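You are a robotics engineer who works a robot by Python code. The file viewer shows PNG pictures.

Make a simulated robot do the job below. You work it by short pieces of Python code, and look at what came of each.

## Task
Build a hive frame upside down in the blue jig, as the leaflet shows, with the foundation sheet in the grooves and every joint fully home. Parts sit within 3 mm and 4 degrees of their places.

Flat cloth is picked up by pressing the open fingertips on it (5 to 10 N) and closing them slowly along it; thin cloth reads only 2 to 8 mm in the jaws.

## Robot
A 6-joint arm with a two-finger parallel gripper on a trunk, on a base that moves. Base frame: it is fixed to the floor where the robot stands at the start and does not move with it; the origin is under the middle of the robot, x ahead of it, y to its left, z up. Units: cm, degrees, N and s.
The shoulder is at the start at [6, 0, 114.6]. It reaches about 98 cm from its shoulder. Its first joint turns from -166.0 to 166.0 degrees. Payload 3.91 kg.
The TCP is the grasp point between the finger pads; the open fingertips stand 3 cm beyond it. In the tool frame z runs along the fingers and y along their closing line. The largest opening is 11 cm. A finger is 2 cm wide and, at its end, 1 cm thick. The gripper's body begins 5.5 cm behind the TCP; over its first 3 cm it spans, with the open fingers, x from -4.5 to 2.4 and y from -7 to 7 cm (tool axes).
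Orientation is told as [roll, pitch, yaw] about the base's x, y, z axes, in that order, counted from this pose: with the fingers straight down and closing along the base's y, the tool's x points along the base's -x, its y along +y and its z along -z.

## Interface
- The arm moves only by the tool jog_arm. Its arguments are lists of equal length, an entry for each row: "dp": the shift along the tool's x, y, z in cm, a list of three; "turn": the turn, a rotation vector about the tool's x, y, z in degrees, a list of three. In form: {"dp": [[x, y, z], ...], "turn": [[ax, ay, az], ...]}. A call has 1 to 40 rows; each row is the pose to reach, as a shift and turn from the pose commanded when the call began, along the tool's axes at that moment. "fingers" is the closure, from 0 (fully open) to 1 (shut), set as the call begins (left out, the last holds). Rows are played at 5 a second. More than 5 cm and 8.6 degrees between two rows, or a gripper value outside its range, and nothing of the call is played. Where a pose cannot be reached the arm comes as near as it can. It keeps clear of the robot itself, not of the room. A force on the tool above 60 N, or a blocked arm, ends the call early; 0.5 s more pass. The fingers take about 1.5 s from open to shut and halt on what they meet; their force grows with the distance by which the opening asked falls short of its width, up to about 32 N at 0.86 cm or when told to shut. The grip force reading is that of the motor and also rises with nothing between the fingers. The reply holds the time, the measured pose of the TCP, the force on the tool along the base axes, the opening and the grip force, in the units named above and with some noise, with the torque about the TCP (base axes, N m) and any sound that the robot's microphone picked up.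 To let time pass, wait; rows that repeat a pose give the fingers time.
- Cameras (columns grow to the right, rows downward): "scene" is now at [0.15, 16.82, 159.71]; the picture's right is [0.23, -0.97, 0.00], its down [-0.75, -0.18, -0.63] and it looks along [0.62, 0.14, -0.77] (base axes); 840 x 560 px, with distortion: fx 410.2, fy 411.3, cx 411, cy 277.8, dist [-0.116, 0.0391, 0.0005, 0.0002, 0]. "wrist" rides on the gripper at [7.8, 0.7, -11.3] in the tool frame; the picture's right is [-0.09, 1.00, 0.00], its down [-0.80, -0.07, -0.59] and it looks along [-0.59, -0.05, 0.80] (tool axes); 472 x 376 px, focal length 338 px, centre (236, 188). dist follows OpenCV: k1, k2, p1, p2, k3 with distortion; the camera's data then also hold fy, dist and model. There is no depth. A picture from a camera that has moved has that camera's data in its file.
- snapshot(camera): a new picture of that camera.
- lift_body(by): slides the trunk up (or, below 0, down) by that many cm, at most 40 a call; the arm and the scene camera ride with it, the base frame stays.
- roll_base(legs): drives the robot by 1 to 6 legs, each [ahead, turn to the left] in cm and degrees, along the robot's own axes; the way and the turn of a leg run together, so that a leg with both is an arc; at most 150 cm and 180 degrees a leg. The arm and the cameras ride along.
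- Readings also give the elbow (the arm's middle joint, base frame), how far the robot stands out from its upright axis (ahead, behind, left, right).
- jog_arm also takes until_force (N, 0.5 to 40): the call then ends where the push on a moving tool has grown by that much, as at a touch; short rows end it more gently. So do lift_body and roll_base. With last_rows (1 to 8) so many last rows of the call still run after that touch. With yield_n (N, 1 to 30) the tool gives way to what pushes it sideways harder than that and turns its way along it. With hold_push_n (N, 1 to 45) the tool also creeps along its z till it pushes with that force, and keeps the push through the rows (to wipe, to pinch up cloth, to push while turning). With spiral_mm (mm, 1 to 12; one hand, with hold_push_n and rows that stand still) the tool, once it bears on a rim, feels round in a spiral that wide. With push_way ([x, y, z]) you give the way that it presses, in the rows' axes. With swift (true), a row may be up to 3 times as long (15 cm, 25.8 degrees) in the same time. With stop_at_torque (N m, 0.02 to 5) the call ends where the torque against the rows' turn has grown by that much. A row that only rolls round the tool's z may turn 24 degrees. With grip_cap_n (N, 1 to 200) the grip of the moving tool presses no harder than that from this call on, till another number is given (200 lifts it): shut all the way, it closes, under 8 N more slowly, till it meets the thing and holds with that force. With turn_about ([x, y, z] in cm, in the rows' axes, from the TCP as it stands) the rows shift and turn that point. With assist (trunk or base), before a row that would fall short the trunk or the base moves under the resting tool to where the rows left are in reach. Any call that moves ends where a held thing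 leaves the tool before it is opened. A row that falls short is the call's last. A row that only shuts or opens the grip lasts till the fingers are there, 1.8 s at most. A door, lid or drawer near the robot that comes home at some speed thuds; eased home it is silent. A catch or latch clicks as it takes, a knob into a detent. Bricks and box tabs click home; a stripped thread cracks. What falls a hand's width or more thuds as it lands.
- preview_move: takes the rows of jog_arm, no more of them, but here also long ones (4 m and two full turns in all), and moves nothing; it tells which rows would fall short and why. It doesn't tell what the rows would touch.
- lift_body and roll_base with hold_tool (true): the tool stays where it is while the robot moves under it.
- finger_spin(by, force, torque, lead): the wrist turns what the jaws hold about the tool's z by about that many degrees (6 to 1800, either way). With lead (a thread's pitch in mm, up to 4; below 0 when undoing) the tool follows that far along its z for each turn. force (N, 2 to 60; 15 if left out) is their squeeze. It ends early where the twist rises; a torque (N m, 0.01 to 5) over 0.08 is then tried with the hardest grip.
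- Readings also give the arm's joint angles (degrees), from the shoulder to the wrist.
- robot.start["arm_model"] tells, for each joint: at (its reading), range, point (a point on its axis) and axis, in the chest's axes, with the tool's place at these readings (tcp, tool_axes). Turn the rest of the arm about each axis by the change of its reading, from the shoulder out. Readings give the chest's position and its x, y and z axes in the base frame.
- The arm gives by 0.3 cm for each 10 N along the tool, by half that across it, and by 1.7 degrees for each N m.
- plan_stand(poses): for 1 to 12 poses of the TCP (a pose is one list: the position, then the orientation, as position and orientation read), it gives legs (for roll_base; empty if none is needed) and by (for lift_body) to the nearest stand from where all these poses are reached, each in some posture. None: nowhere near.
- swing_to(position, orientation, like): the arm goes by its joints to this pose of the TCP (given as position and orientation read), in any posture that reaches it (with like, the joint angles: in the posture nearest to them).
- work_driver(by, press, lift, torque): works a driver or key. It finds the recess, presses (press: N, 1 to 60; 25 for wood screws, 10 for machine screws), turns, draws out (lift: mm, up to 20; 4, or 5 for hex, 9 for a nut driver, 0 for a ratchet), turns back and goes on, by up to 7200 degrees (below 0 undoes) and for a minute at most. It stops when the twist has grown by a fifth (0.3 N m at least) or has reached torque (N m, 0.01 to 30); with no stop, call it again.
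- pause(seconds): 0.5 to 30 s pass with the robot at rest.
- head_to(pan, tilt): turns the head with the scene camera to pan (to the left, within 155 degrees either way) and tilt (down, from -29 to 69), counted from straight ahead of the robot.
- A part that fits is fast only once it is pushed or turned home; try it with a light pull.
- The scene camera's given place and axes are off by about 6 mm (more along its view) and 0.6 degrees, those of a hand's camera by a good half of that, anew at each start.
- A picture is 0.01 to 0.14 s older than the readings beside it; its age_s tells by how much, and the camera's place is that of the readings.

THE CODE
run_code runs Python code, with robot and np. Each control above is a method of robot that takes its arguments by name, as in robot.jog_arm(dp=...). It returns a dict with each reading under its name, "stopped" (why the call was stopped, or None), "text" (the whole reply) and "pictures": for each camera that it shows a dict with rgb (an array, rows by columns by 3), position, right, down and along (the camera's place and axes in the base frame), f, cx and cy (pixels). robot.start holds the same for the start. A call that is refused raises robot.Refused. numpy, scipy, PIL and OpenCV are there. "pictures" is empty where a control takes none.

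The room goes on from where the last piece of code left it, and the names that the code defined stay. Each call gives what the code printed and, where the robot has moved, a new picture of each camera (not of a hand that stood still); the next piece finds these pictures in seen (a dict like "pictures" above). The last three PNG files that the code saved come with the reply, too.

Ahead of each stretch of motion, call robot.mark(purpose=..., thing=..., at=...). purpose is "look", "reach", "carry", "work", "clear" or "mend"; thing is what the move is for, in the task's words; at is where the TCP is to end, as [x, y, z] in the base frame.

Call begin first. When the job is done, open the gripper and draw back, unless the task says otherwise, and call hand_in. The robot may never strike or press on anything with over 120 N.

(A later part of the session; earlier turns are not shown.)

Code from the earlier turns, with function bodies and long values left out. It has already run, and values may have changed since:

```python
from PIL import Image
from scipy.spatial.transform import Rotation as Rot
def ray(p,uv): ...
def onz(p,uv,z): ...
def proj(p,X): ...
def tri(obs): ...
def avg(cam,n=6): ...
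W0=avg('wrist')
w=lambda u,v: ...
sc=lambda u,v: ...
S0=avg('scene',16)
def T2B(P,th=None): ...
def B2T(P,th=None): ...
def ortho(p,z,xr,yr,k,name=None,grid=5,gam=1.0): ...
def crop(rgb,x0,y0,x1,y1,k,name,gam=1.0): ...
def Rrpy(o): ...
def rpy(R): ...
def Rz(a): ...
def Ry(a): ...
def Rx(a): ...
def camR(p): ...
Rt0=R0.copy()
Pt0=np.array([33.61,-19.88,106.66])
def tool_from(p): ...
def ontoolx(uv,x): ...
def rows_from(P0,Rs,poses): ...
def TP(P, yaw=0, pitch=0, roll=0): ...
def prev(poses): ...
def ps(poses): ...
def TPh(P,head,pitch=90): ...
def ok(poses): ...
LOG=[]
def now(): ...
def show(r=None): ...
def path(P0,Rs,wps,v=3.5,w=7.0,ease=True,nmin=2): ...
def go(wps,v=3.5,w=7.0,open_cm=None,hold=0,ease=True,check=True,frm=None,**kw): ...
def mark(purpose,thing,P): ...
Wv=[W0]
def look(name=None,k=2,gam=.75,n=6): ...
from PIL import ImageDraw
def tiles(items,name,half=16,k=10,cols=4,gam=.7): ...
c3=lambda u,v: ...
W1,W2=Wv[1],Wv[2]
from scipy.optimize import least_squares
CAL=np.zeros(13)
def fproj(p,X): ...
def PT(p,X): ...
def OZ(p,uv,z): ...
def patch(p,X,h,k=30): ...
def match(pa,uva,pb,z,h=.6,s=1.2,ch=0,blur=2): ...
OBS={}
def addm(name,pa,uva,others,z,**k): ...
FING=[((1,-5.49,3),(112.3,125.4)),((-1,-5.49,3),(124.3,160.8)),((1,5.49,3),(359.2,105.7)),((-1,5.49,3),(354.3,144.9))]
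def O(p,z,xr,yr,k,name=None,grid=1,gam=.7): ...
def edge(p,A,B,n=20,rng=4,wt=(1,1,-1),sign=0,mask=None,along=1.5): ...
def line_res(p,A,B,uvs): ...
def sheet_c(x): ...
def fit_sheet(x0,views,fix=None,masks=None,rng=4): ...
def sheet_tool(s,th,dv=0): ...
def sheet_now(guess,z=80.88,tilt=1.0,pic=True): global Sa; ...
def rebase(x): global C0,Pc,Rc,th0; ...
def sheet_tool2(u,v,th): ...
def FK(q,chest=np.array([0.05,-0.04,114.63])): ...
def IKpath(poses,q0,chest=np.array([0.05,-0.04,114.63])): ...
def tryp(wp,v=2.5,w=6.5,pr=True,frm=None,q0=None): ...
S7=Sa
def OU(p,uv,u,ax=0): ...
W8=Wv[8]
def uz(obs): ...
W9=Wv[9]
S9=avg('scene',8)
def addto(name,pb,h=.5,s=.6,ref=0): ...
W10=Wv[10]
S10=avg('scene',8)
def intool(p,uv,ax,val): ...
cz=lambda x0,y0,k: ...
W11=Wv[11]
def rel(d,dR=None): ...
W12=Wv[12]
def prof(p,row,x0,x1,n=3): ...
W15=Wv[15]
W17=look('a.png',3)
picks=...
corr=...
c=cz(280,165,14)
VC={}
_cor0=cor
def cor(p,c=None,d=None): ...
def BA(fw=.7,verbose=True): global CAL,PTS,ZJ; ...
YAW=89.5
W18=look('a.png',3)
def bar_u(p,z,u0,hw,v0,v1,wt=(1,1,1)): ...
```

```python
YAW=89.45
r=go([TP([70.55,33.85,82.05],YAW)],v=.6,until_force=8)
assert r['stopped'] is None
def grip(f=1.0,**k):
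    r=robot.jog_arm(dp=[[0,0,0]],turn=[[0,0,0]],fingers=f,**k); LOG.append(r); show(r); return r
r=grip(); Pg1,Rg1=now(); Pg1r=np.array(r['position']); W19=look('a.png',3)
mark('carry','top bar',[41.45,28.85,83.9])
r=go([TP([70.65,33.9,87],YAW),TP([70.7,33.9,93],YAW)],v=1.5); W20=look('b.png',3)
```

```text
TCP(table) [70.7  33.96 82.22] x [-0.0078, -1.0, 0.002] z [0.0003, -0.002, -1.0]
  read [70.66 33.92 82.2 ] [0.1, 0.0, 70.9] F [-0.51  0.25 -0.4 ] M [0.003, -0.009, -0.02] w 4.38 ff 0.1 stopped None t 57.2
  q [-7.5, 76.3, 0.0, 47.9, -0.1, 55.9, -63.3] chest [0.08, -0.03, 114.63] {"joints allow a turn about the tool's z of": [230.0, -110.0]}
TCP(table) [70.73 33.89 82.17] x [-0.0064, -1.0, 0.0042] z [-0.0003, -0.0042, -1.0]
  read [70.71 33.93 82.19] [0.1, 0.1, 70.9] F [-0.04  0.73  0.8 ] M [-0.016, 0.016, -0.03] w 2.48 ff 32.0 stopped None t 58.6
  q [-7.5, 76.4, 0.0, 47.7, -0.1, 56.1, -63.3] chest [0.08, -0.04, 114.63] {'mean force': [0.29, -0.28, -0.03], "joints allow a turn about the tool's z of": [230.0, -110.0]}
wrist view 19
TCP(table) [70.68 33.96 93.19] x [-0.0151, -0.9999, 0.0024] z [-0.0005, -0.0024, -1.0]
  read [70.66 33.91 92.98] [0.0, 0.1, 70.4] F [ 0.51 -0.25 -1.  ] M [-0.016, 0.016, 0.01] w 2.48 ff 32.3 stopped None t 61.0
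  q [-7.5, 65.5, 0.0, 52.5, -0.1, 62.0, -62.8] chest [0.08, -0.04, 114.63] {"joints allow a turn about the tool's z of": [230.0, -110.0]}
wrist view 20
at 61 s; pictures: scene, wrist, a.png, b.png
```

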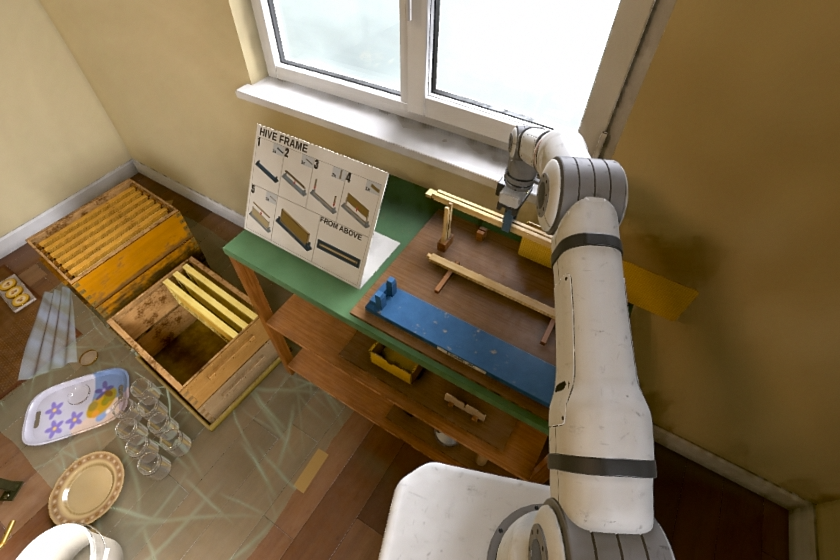

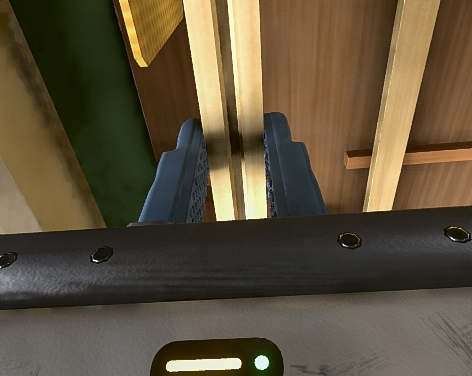

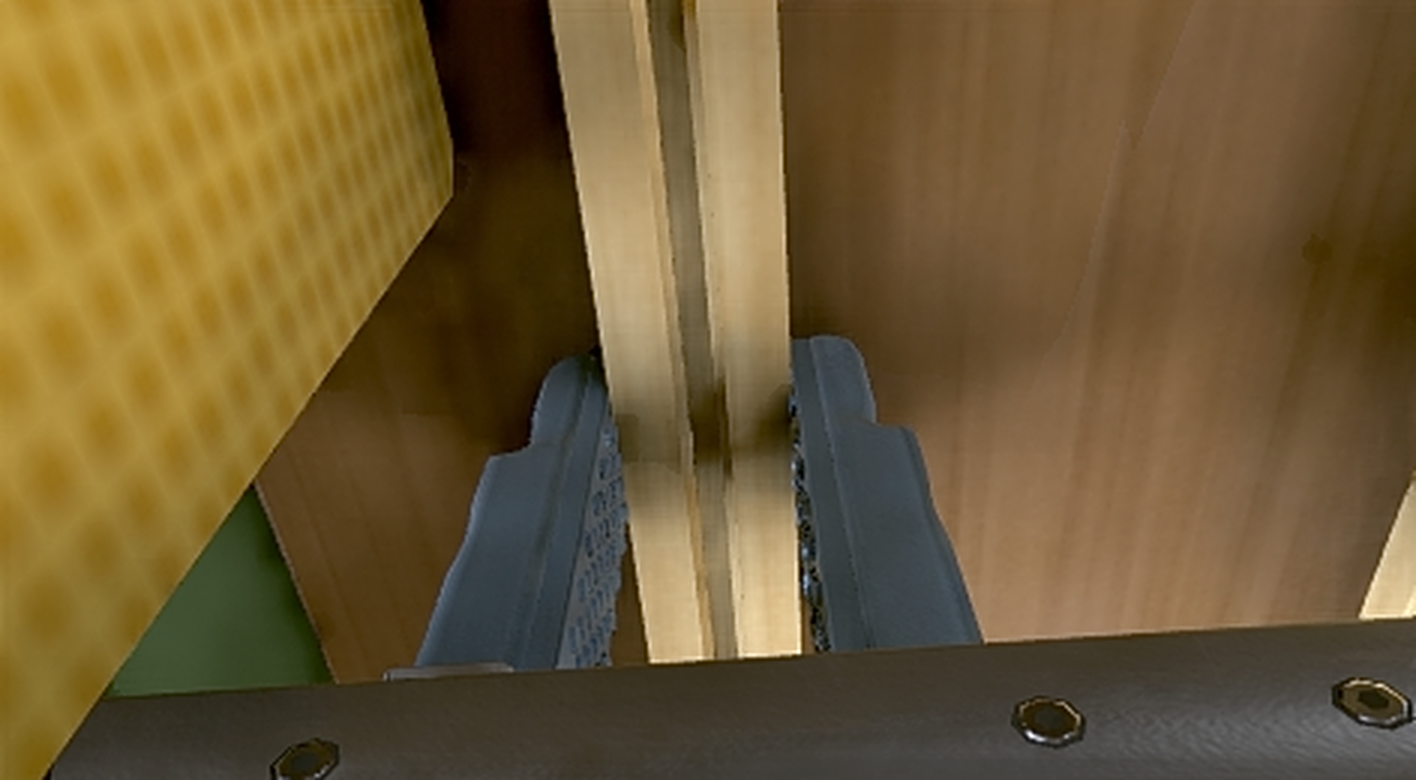

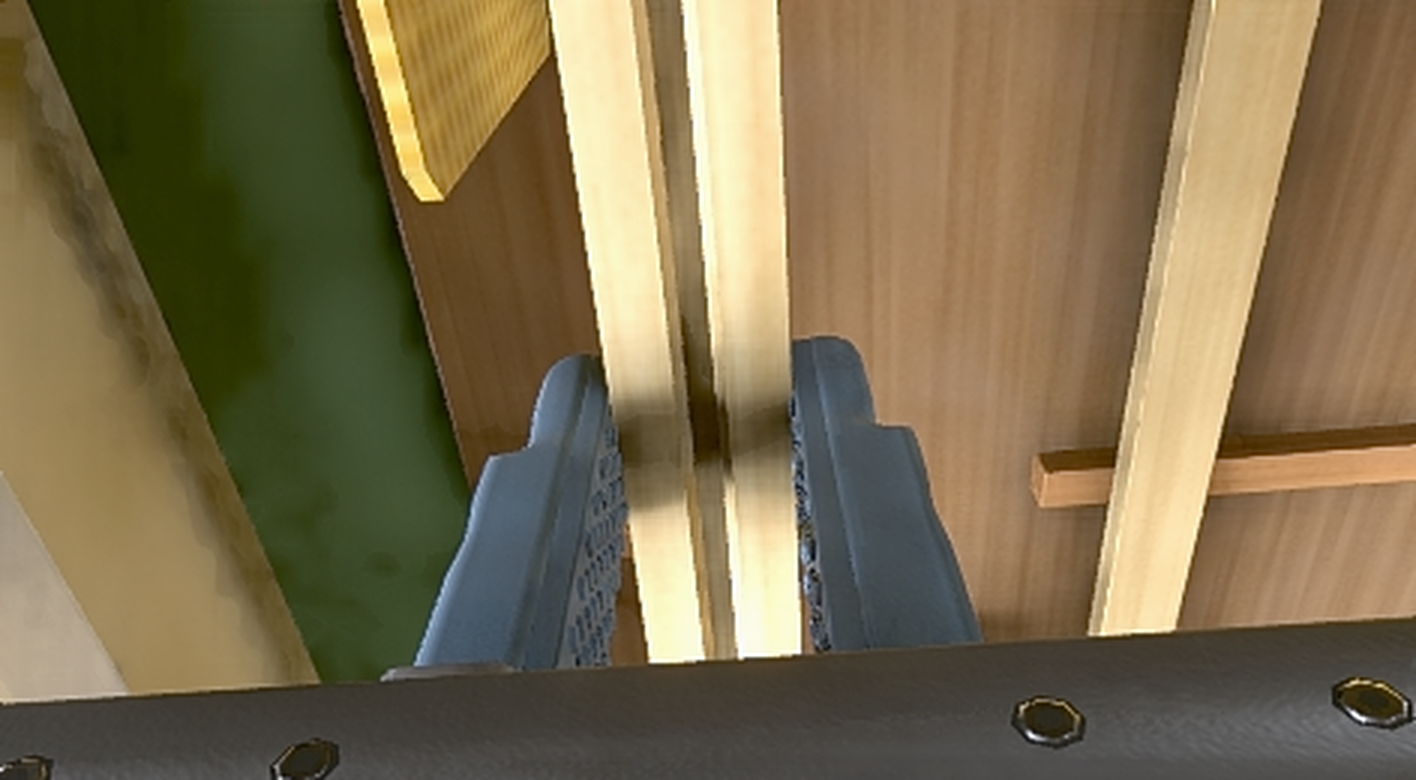

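```python
r=go([TP([70.5,33.8,98],YAW),TP([67,33.2,99.8],YAW),TP([60,32,99.5],YAW),TP([45,29.4,94.5],YAW),TP([41.45,28.97,91.5],YAW),TP([41.45,28.97,90.0],YAW)],v=2.5)
W21=look('a.png',3); S21=avg('scene',8)
def wire(p,segs,box,k,name,gam=.7):
    x0,y0,x1,y1=box; crop(p['rgb'],x0,y0,x1,y1,k,name,gam); im=Image.open(name); d=ImageDraw.Draw(im)
    for A,B in segs:
        uv=PT(p,np.linspace(A,B,8)); d.line([((u-x0+.5)*k,(v-y0+.5)*k) for u,v in uv],fill=(255,0,0))
    im.save(name)
P,R=now(); zl=B2T(P)[2]-2.5
Image.fromarray(np.hstack([O(S21,zl,(36,47),(46,56),50),O(S21,zl,(36,47),(2,12),50)])).save('b.png')
```

```text
TCP(table) [41.79 28.94 89.74] x [-0.0067, -0.9999, -0.0077] z [-0.0017, 0.0077, -1.0]
  read [41.68 28.97 89.71] [0.1, -0.4, 70.8] F [-0.26  0.44 -1.2 ] M [0.013, -0.006, 0.0] w 2.48 ff 31.7 stopped None t 65.2
  q [-18.0, 38.8, 0.0, 119.9, 1.0, 21.1, -53.8] chest [0.07, -0.03, 114.63] {"joints allow a turn about the tool's z of": [220.0, -120.0]}
wrist view 21
at 65 s; pictures: scene, wrist, a.png, b.png
```

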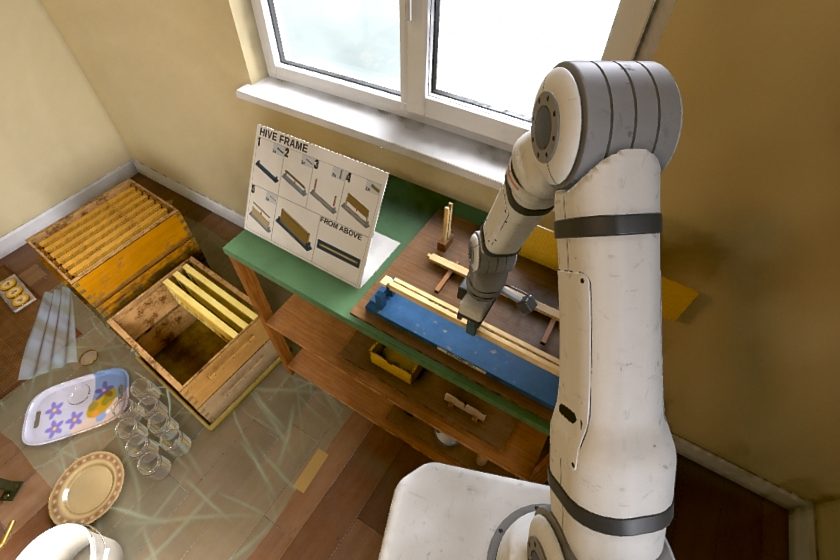

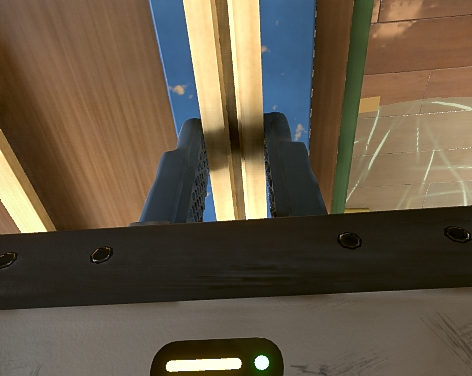

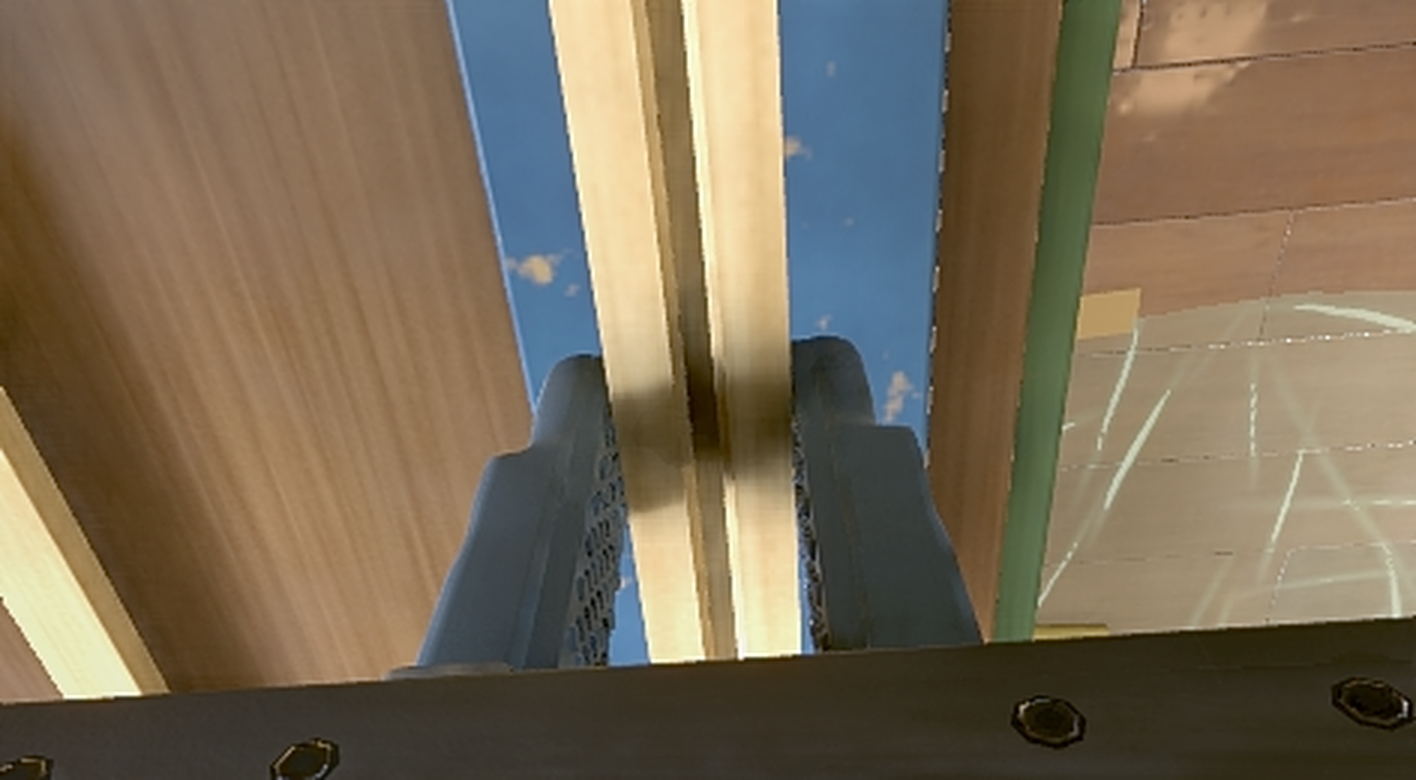

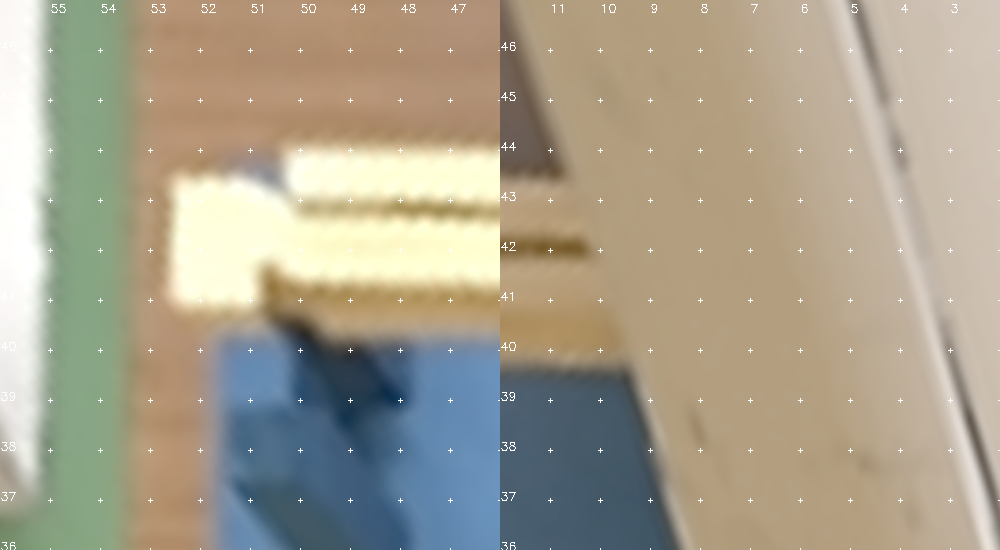

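```python
for n in('j_e',):
    pa,uva=OBS[n][0]; print(n,match(pa,uva,W21,80.55,h=.5,s=.6)[1:])
print(match(W21,c3(538,268),W9,80.55,h=.45,s=.6)[1:])
bar_u(W21,80.5,41.45,4.5,25,31.5,wt=(-1,0,1)); bar_u(W9,80.5,41.5,4.5,31,49,wt=(-1,0,1))
```

```text
j_e (0.9902567267417908, array([ 0.17, -0.03]))
(0.6672465205192566, array([-0.11,  0.36]))
edges 37.13 45.98 mid 41.56 at v 28.25 yaw [-0.55 -0.45]
edges 37.08 46.15 mid 41.62 at v 40.0 yaw [-0.51 -0.39]
at 65 s; pictures: none, as the robot has not moved
```

```python
r=go([TP([41.54,28.93,89.2],89.5,0,-.05),TP([41.54,28.93,87.0],89.5,0,-.05)],v=.35,until_force=6)
if r['stopped'] is None:
    r=go([rel([0,0,-3.6])],v=.3,until_force=6)
W22=look('a.png',3); S22=avg('scene',8)
O(S22,81.55,(34,49),(2,57),24,'b.png',2);
```

```text
TCP(table) [41.34 28.99 87.84] x [-0.0055, -1.0, 0.0001] z [0.0021, -0.0001, -1.0]
  read [41.34 28.97 87.9 ] [-0.2, 0.0, 71.0] F [ 1.17 -0.03 -1.3 ] M [-0.012, -0.057, 0.06] w 2.48 ff 32.4 stopped stopped in row 9: the force on the tool changed by as much as was asked; the commanded pose now lies on the row's line, as far along as the tool got t 67.5
  q [-18.5, 41.1, 0.0, 120.1, -0.4, 18.6, -52.1] chest [0.08, -0.04, 114.63] {"joints allow a turn about the tool's z of": [220.0, -120.0], 'stopped in row 9': "the force on the tool changed by as much as was asked; the commanded pose now lies on the row's line, as far along as the tool got"}
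wrist view 22
at 67 s; pictures: scene, wrist, a.png, b.png
```

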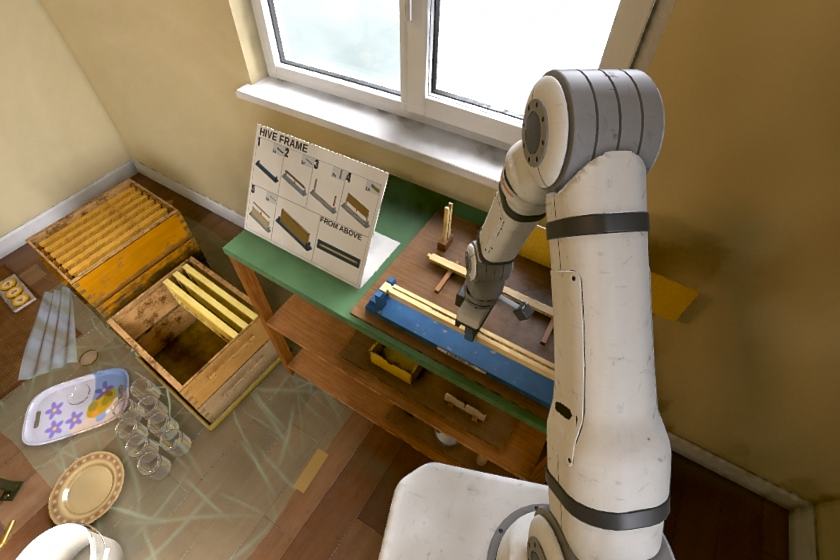

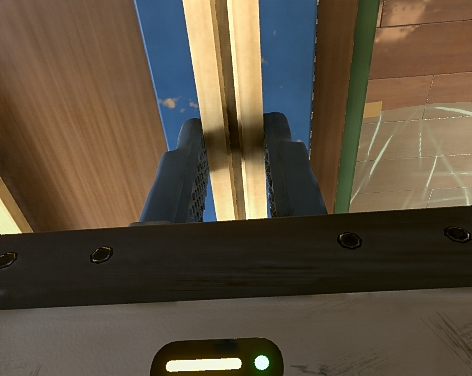

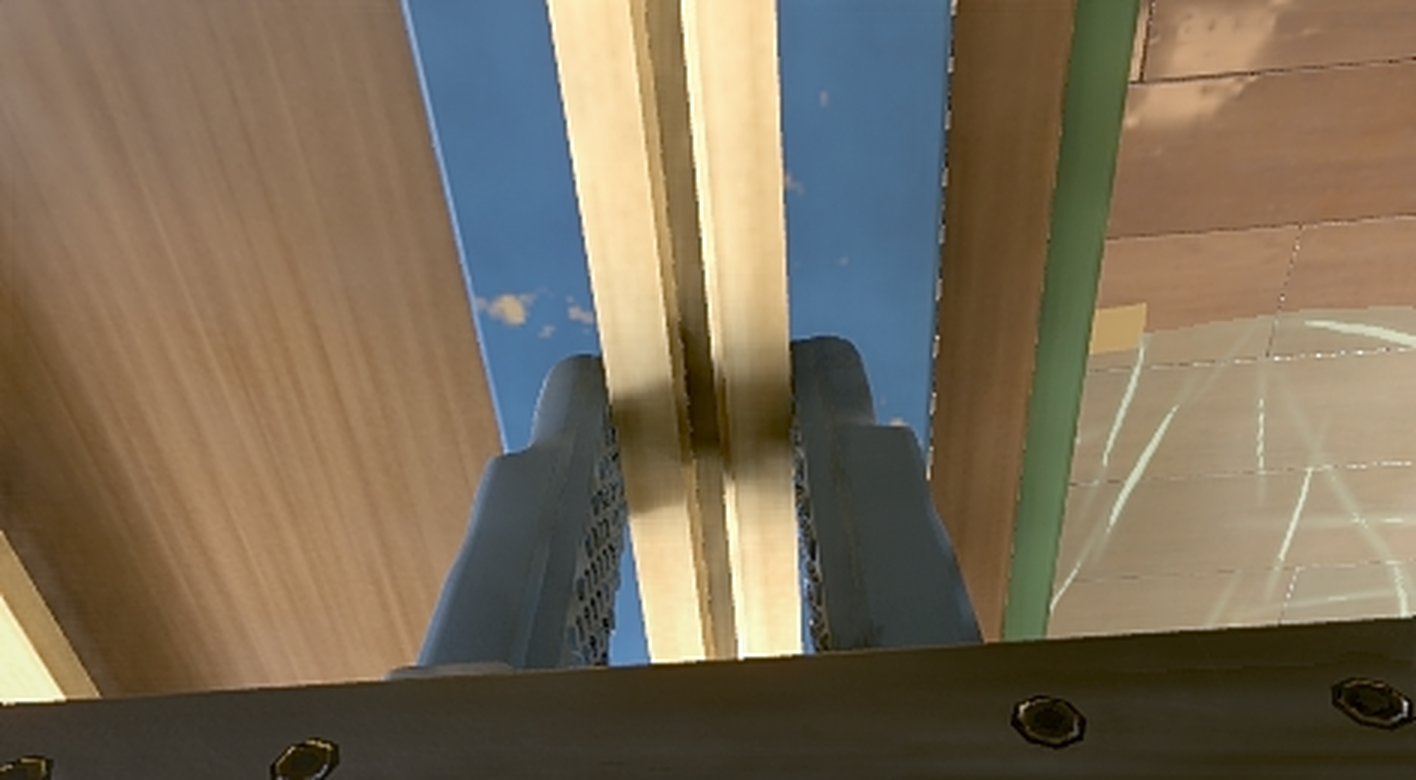

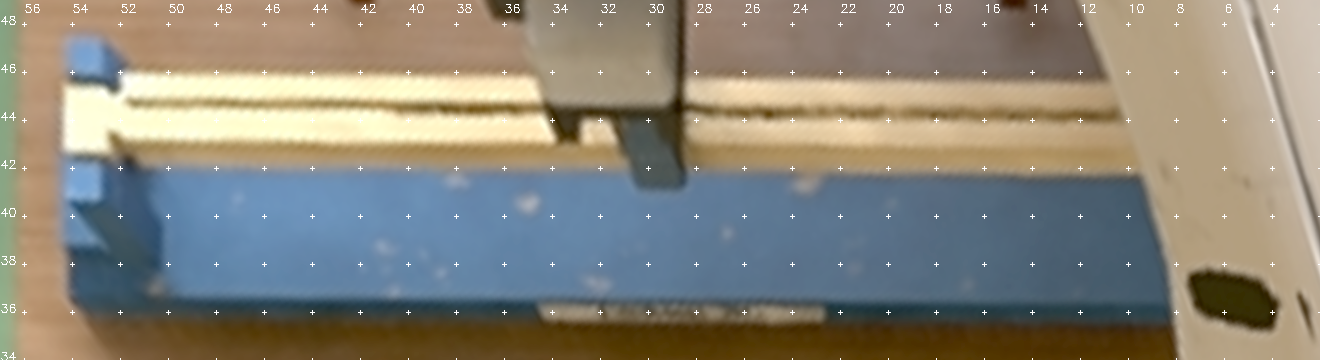

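```python
bar_u(W22,80.5,41.45,4.5,25,31.5,wt=(-1,0,1))
r=go([rel([.1,0,-.5]),rel([.1,0,-4.3])],v=.3,until_force=10)
W23=look('a.png',3); S23=avg('scene',8)
O(S23,81.55,(34,49),(2,57),24,'b.png',2);
```

```text
edges 37.03 45.86 mid 41.44 at v 28.25 yaw [-0.72 -0.46]
TCP(table) [41.23 28.92 83.81] x [-0.0067, -1.0, 0.0041] z [0.0044, -0.0041, -1.0]
  read [41.39 28.89 83.73] [-0.3, 0.1, 70.7] F [3.06 1.57 6.2 ] M [-0.168, -0.004, -0.02] w 2.48 ff 31.7 stopped None t 71.0
  q [-18.5, 46.9, 0.0, 118.7, -1.3, 14.4, -51.0] chest [0.05, -0.04, 114.64] {"joints allow a turn about the tool's z of": [220.0, -120.0]}
wrist view 23
at 71 s; pictures: scene, wrist, a.png, b.png
```

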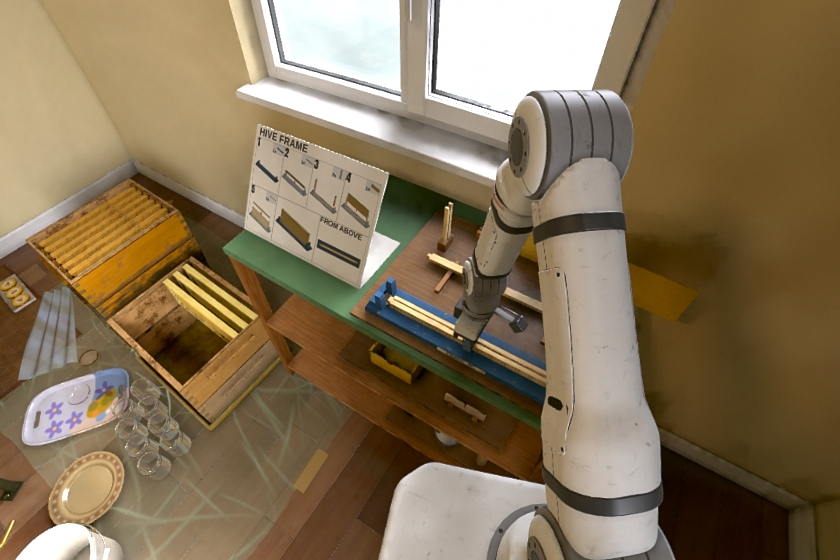

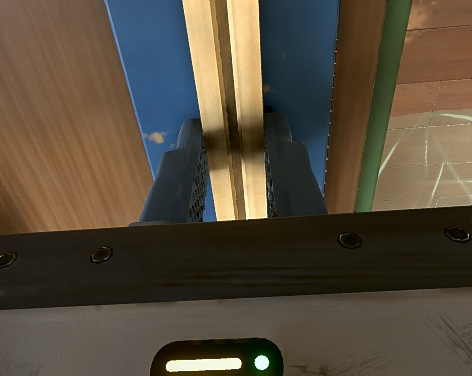

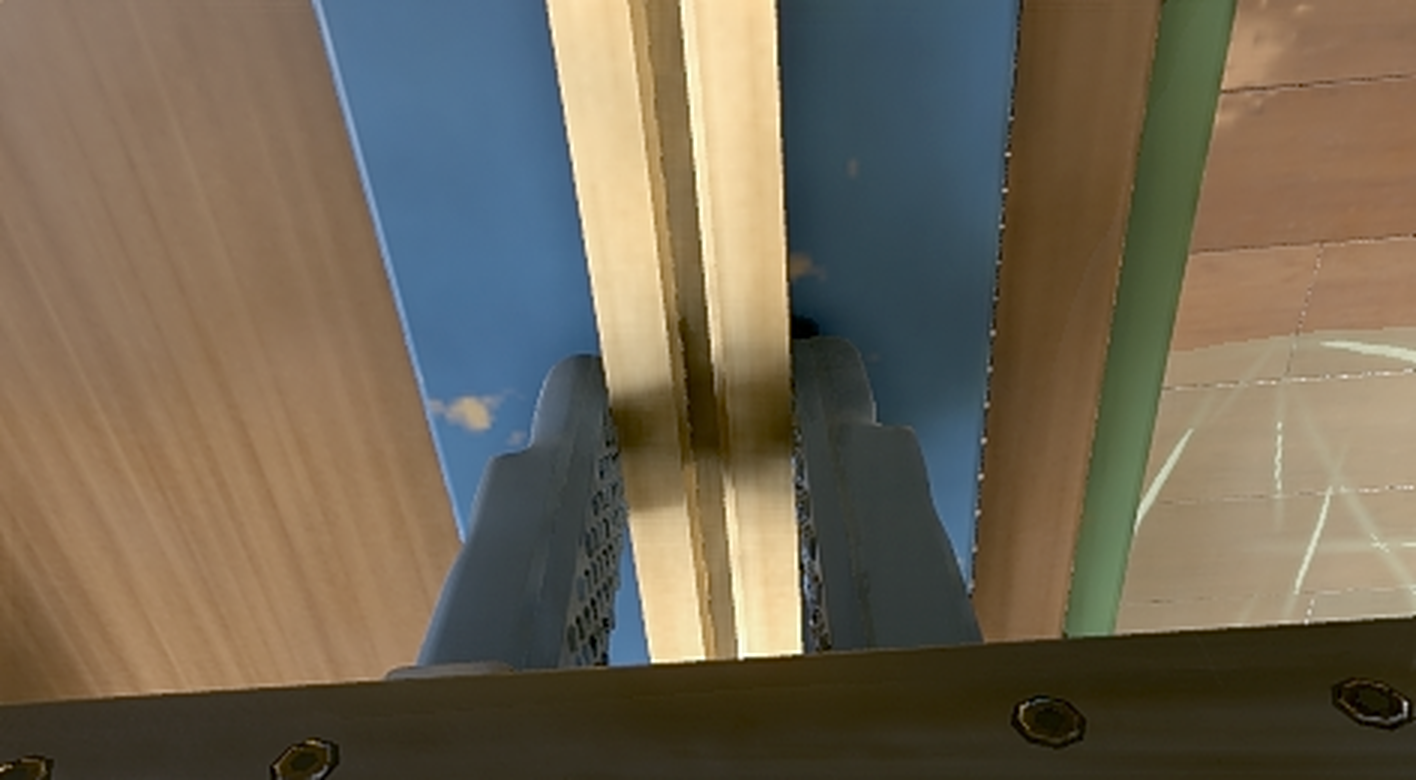

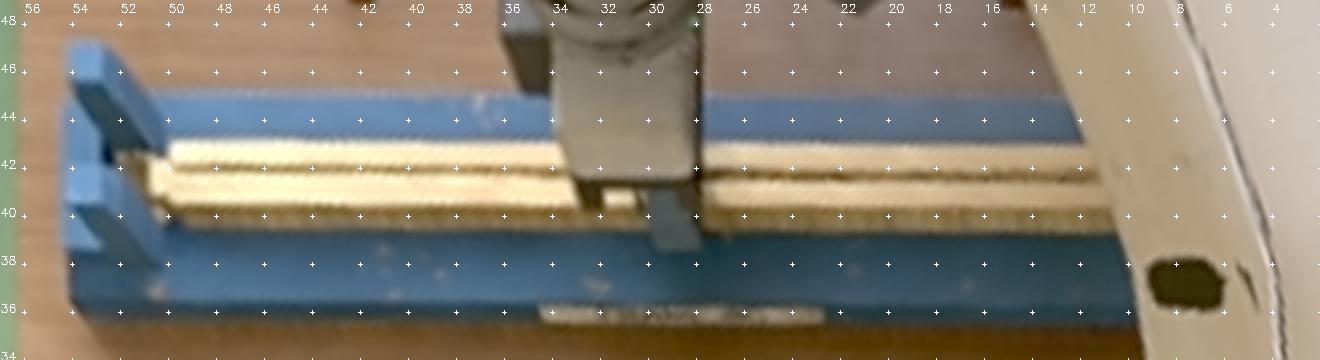

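```python
ims=[]
for p in (W11,W12,Wv[14]):
    a=(255*(p['rgb'][0:50,402:472]/255.)**.55).astype(np.uint8); ims.append(np.array(Image.fromarray(a).resize((490,350),Image.LANCZOS)))
Image.fromarray(np.hstack(ims)).save('a.png')
crop(W15['rgb'],310,15,472,190,6,'b.png',.55)
crop(S7['rgb'],240,120,392,290,7,'c.png',1)
```

```text
at 71 s; pictures: a.png, b.png, c.png
```

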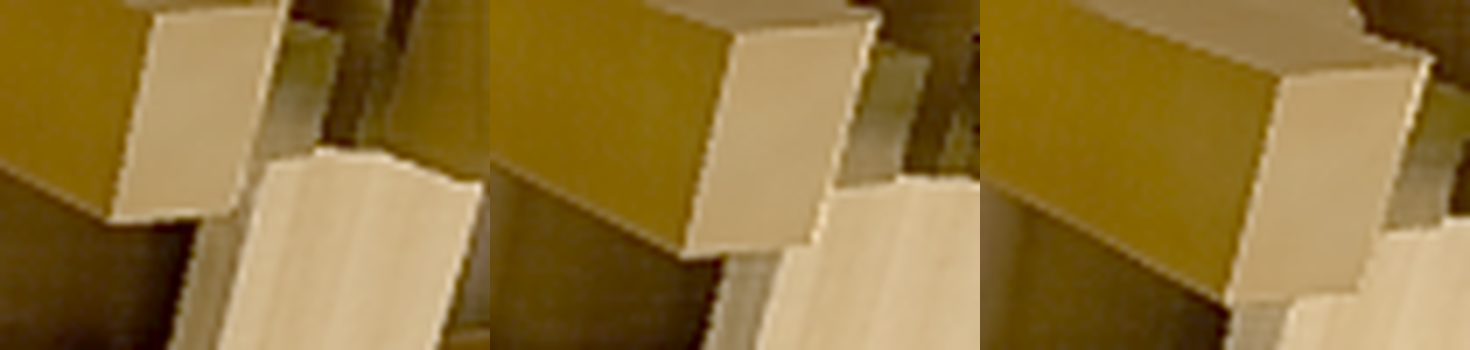

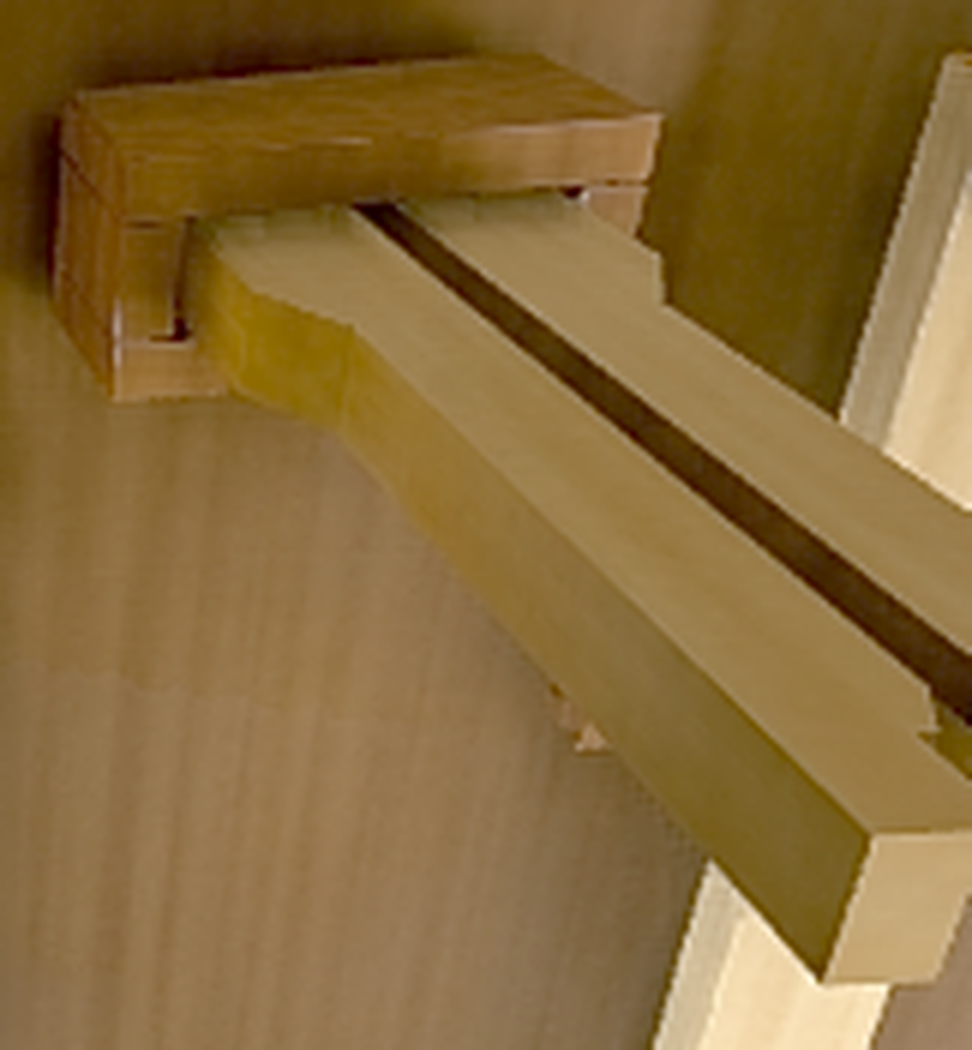

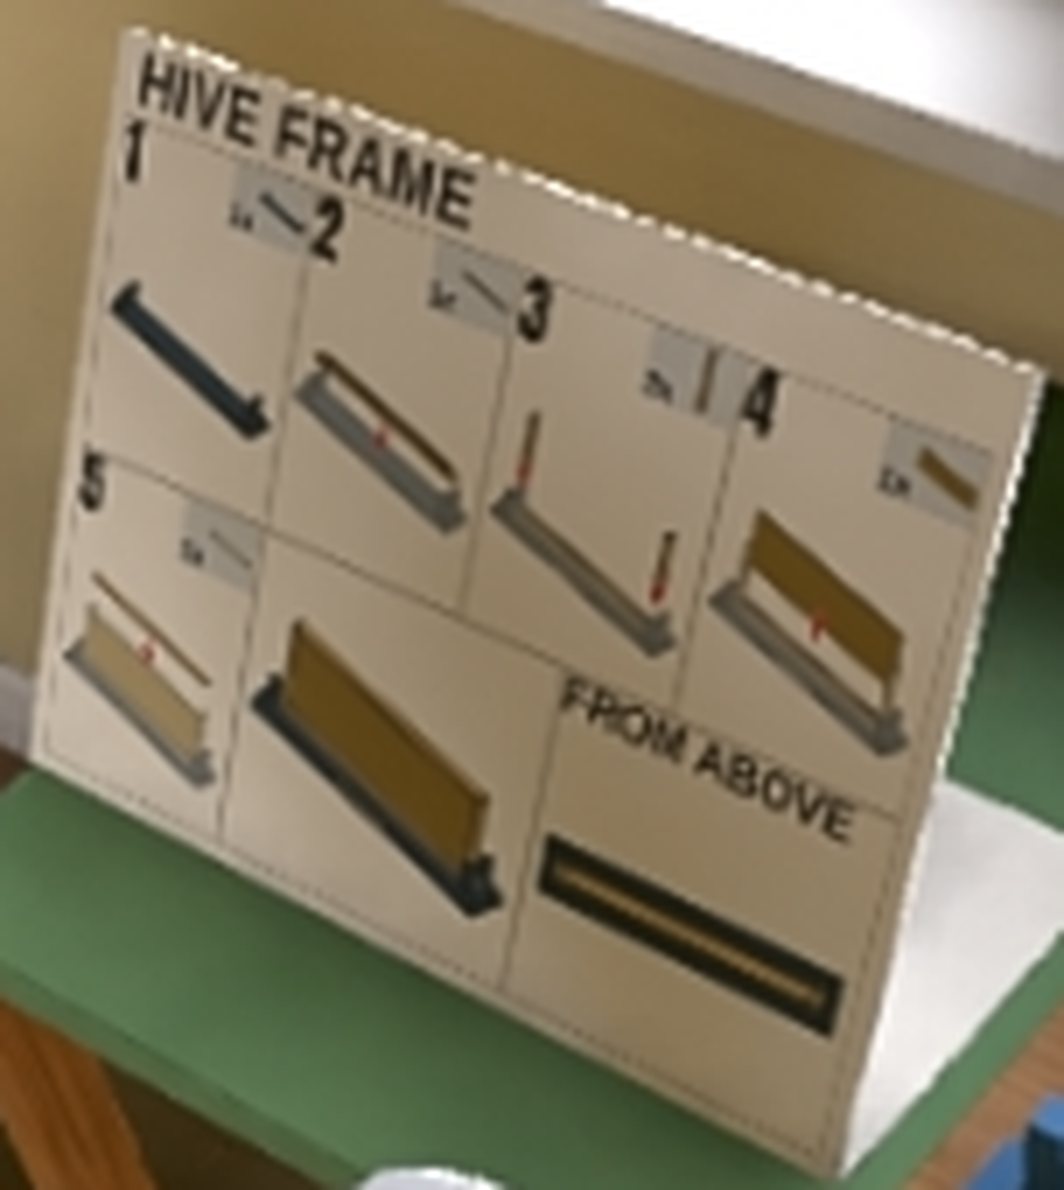

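```python
mark('clear','top bar',[41.4,28.9,88])
r=go([rel([.05,0,.15])],open_cm=5.0,hold=1,ease=False)
mark('reach','left side bar',[66.2,48.6,93])
r=go([TP([42,29.3,88.5],YAW),TP([50,35.5,97],YAW),TP([61,45,100.5],YAW)],v=3); W24=look('a.png',3)
S24=avg('scene',8); O(S24,81.55,(34,49),(2,57),24,'b.png',2);
```

```text
TCP(table) [41.39 28.96 83.7 ] x [-0.0062, -1.0, 0.0041] z [0.0027, -0.0041, -1.0]
  read [41.52 28.95 83.76] [-0.2, 0.1, 70.7] F [1.23 0.73 0.7 ] M [0.0, 0.0, 0.01] w 5.06 ff 0.1 stopped None t 72.7
  q [-18.5, 47.0, 0.0, 118.5, -0.9, 14.5, -51.5] chest [0.05, -0.04, 114.63] {"joints allow a turn about the tool's z of": [220.0, -120.0]}
TCP(table) [ 60.99  44.84 100.62] x [-0.0159, -0.9999, -0.0026] z [-0.0007, 0.0026, -1.0]
  read [ 60.87  44.85 100.52] [0.2, -0.2, 70.4] F [-0.35  0.41  0.1 ] M [-0.009, -0.003, 0.01] w 5.06 ff 0.1 stopped None t 76.1
  q [-19.0, 55.4, 0.0, 60.9, 0.3, 63.6, -51.4] chest [0.07, -0.03, 114.63] {"joints allow a turn about the tool's z of": [220.0, -120.0]}
wrist view 24
at 76 s; pictures: scene, wrist, a.png, b.png
```

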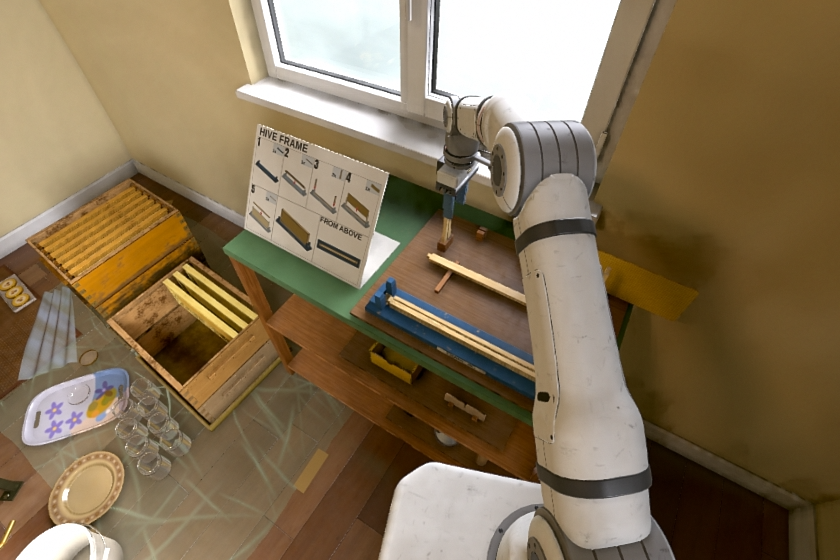

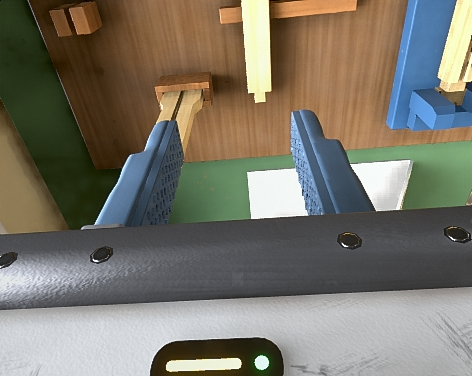

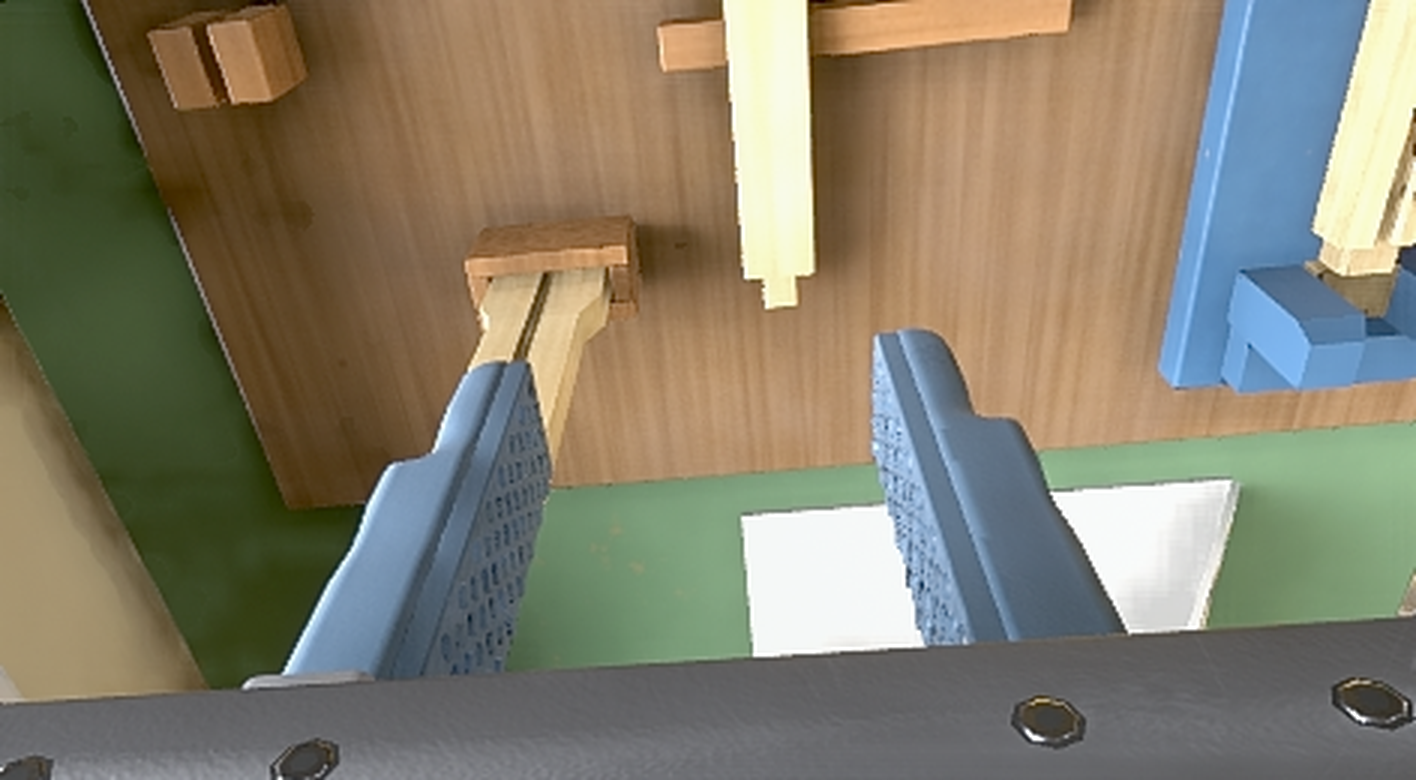

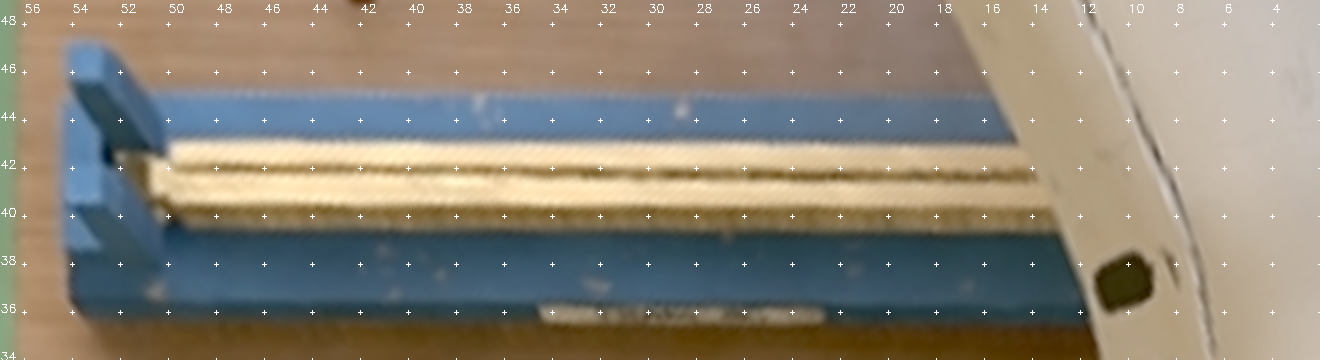

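```python
print('stand top corners',[OZ(W24,c3(*q),81.85) for q in[(465,260),(626,248),(632,316)]])
print('prongs',B2T(tri([(cor(S7),(446.3,206.8)),(cor(W8),c3(494,493))])[0]),B2T(tri([(cor(S7),(450.3,202.5)),(cor(W8),c3(499,472))])[0]))
r=go([TP([65.3,48,99.3],YAW),TP([66.0,48.5,97.9],YAW)],v=2); W25=look('a.png',3)
crop(W25['rgb'],180,10,290,160,7,'b.png',.7)
```

```text
stand top corners [array([68.55, 47.41, 81.85]), array([63.7 , 47.54, 81.85]), array([63.83, 49.66, 81.85])]
prongs [65.26 48.55 93.35] [67.16 48.44 93.4 ]
TCP(table) [66.12 48.36 97.73] x [-0.005, -1.0, 0.0029] z [0.003, -0.003, -1.0]
  read [66.04 48.57 97.76] [-0.2, 0.2, 70.9] F [-0.04  0.73  0.2 ] M [-0.022, 0.003, -0.04] w 5.06 ff 0.1 stopped None t 77.6
  q [-19.0, 72.8, 0.0, 30.0, -0.2, 77.2, -51.8] chest [0.08, -0.04, 114.63] {"joints allow a turn about the tool's z of": [220.0, -120.0]}
wrist view 25
at 78 s; pictures: scene, wrist, a.png, b.png
```

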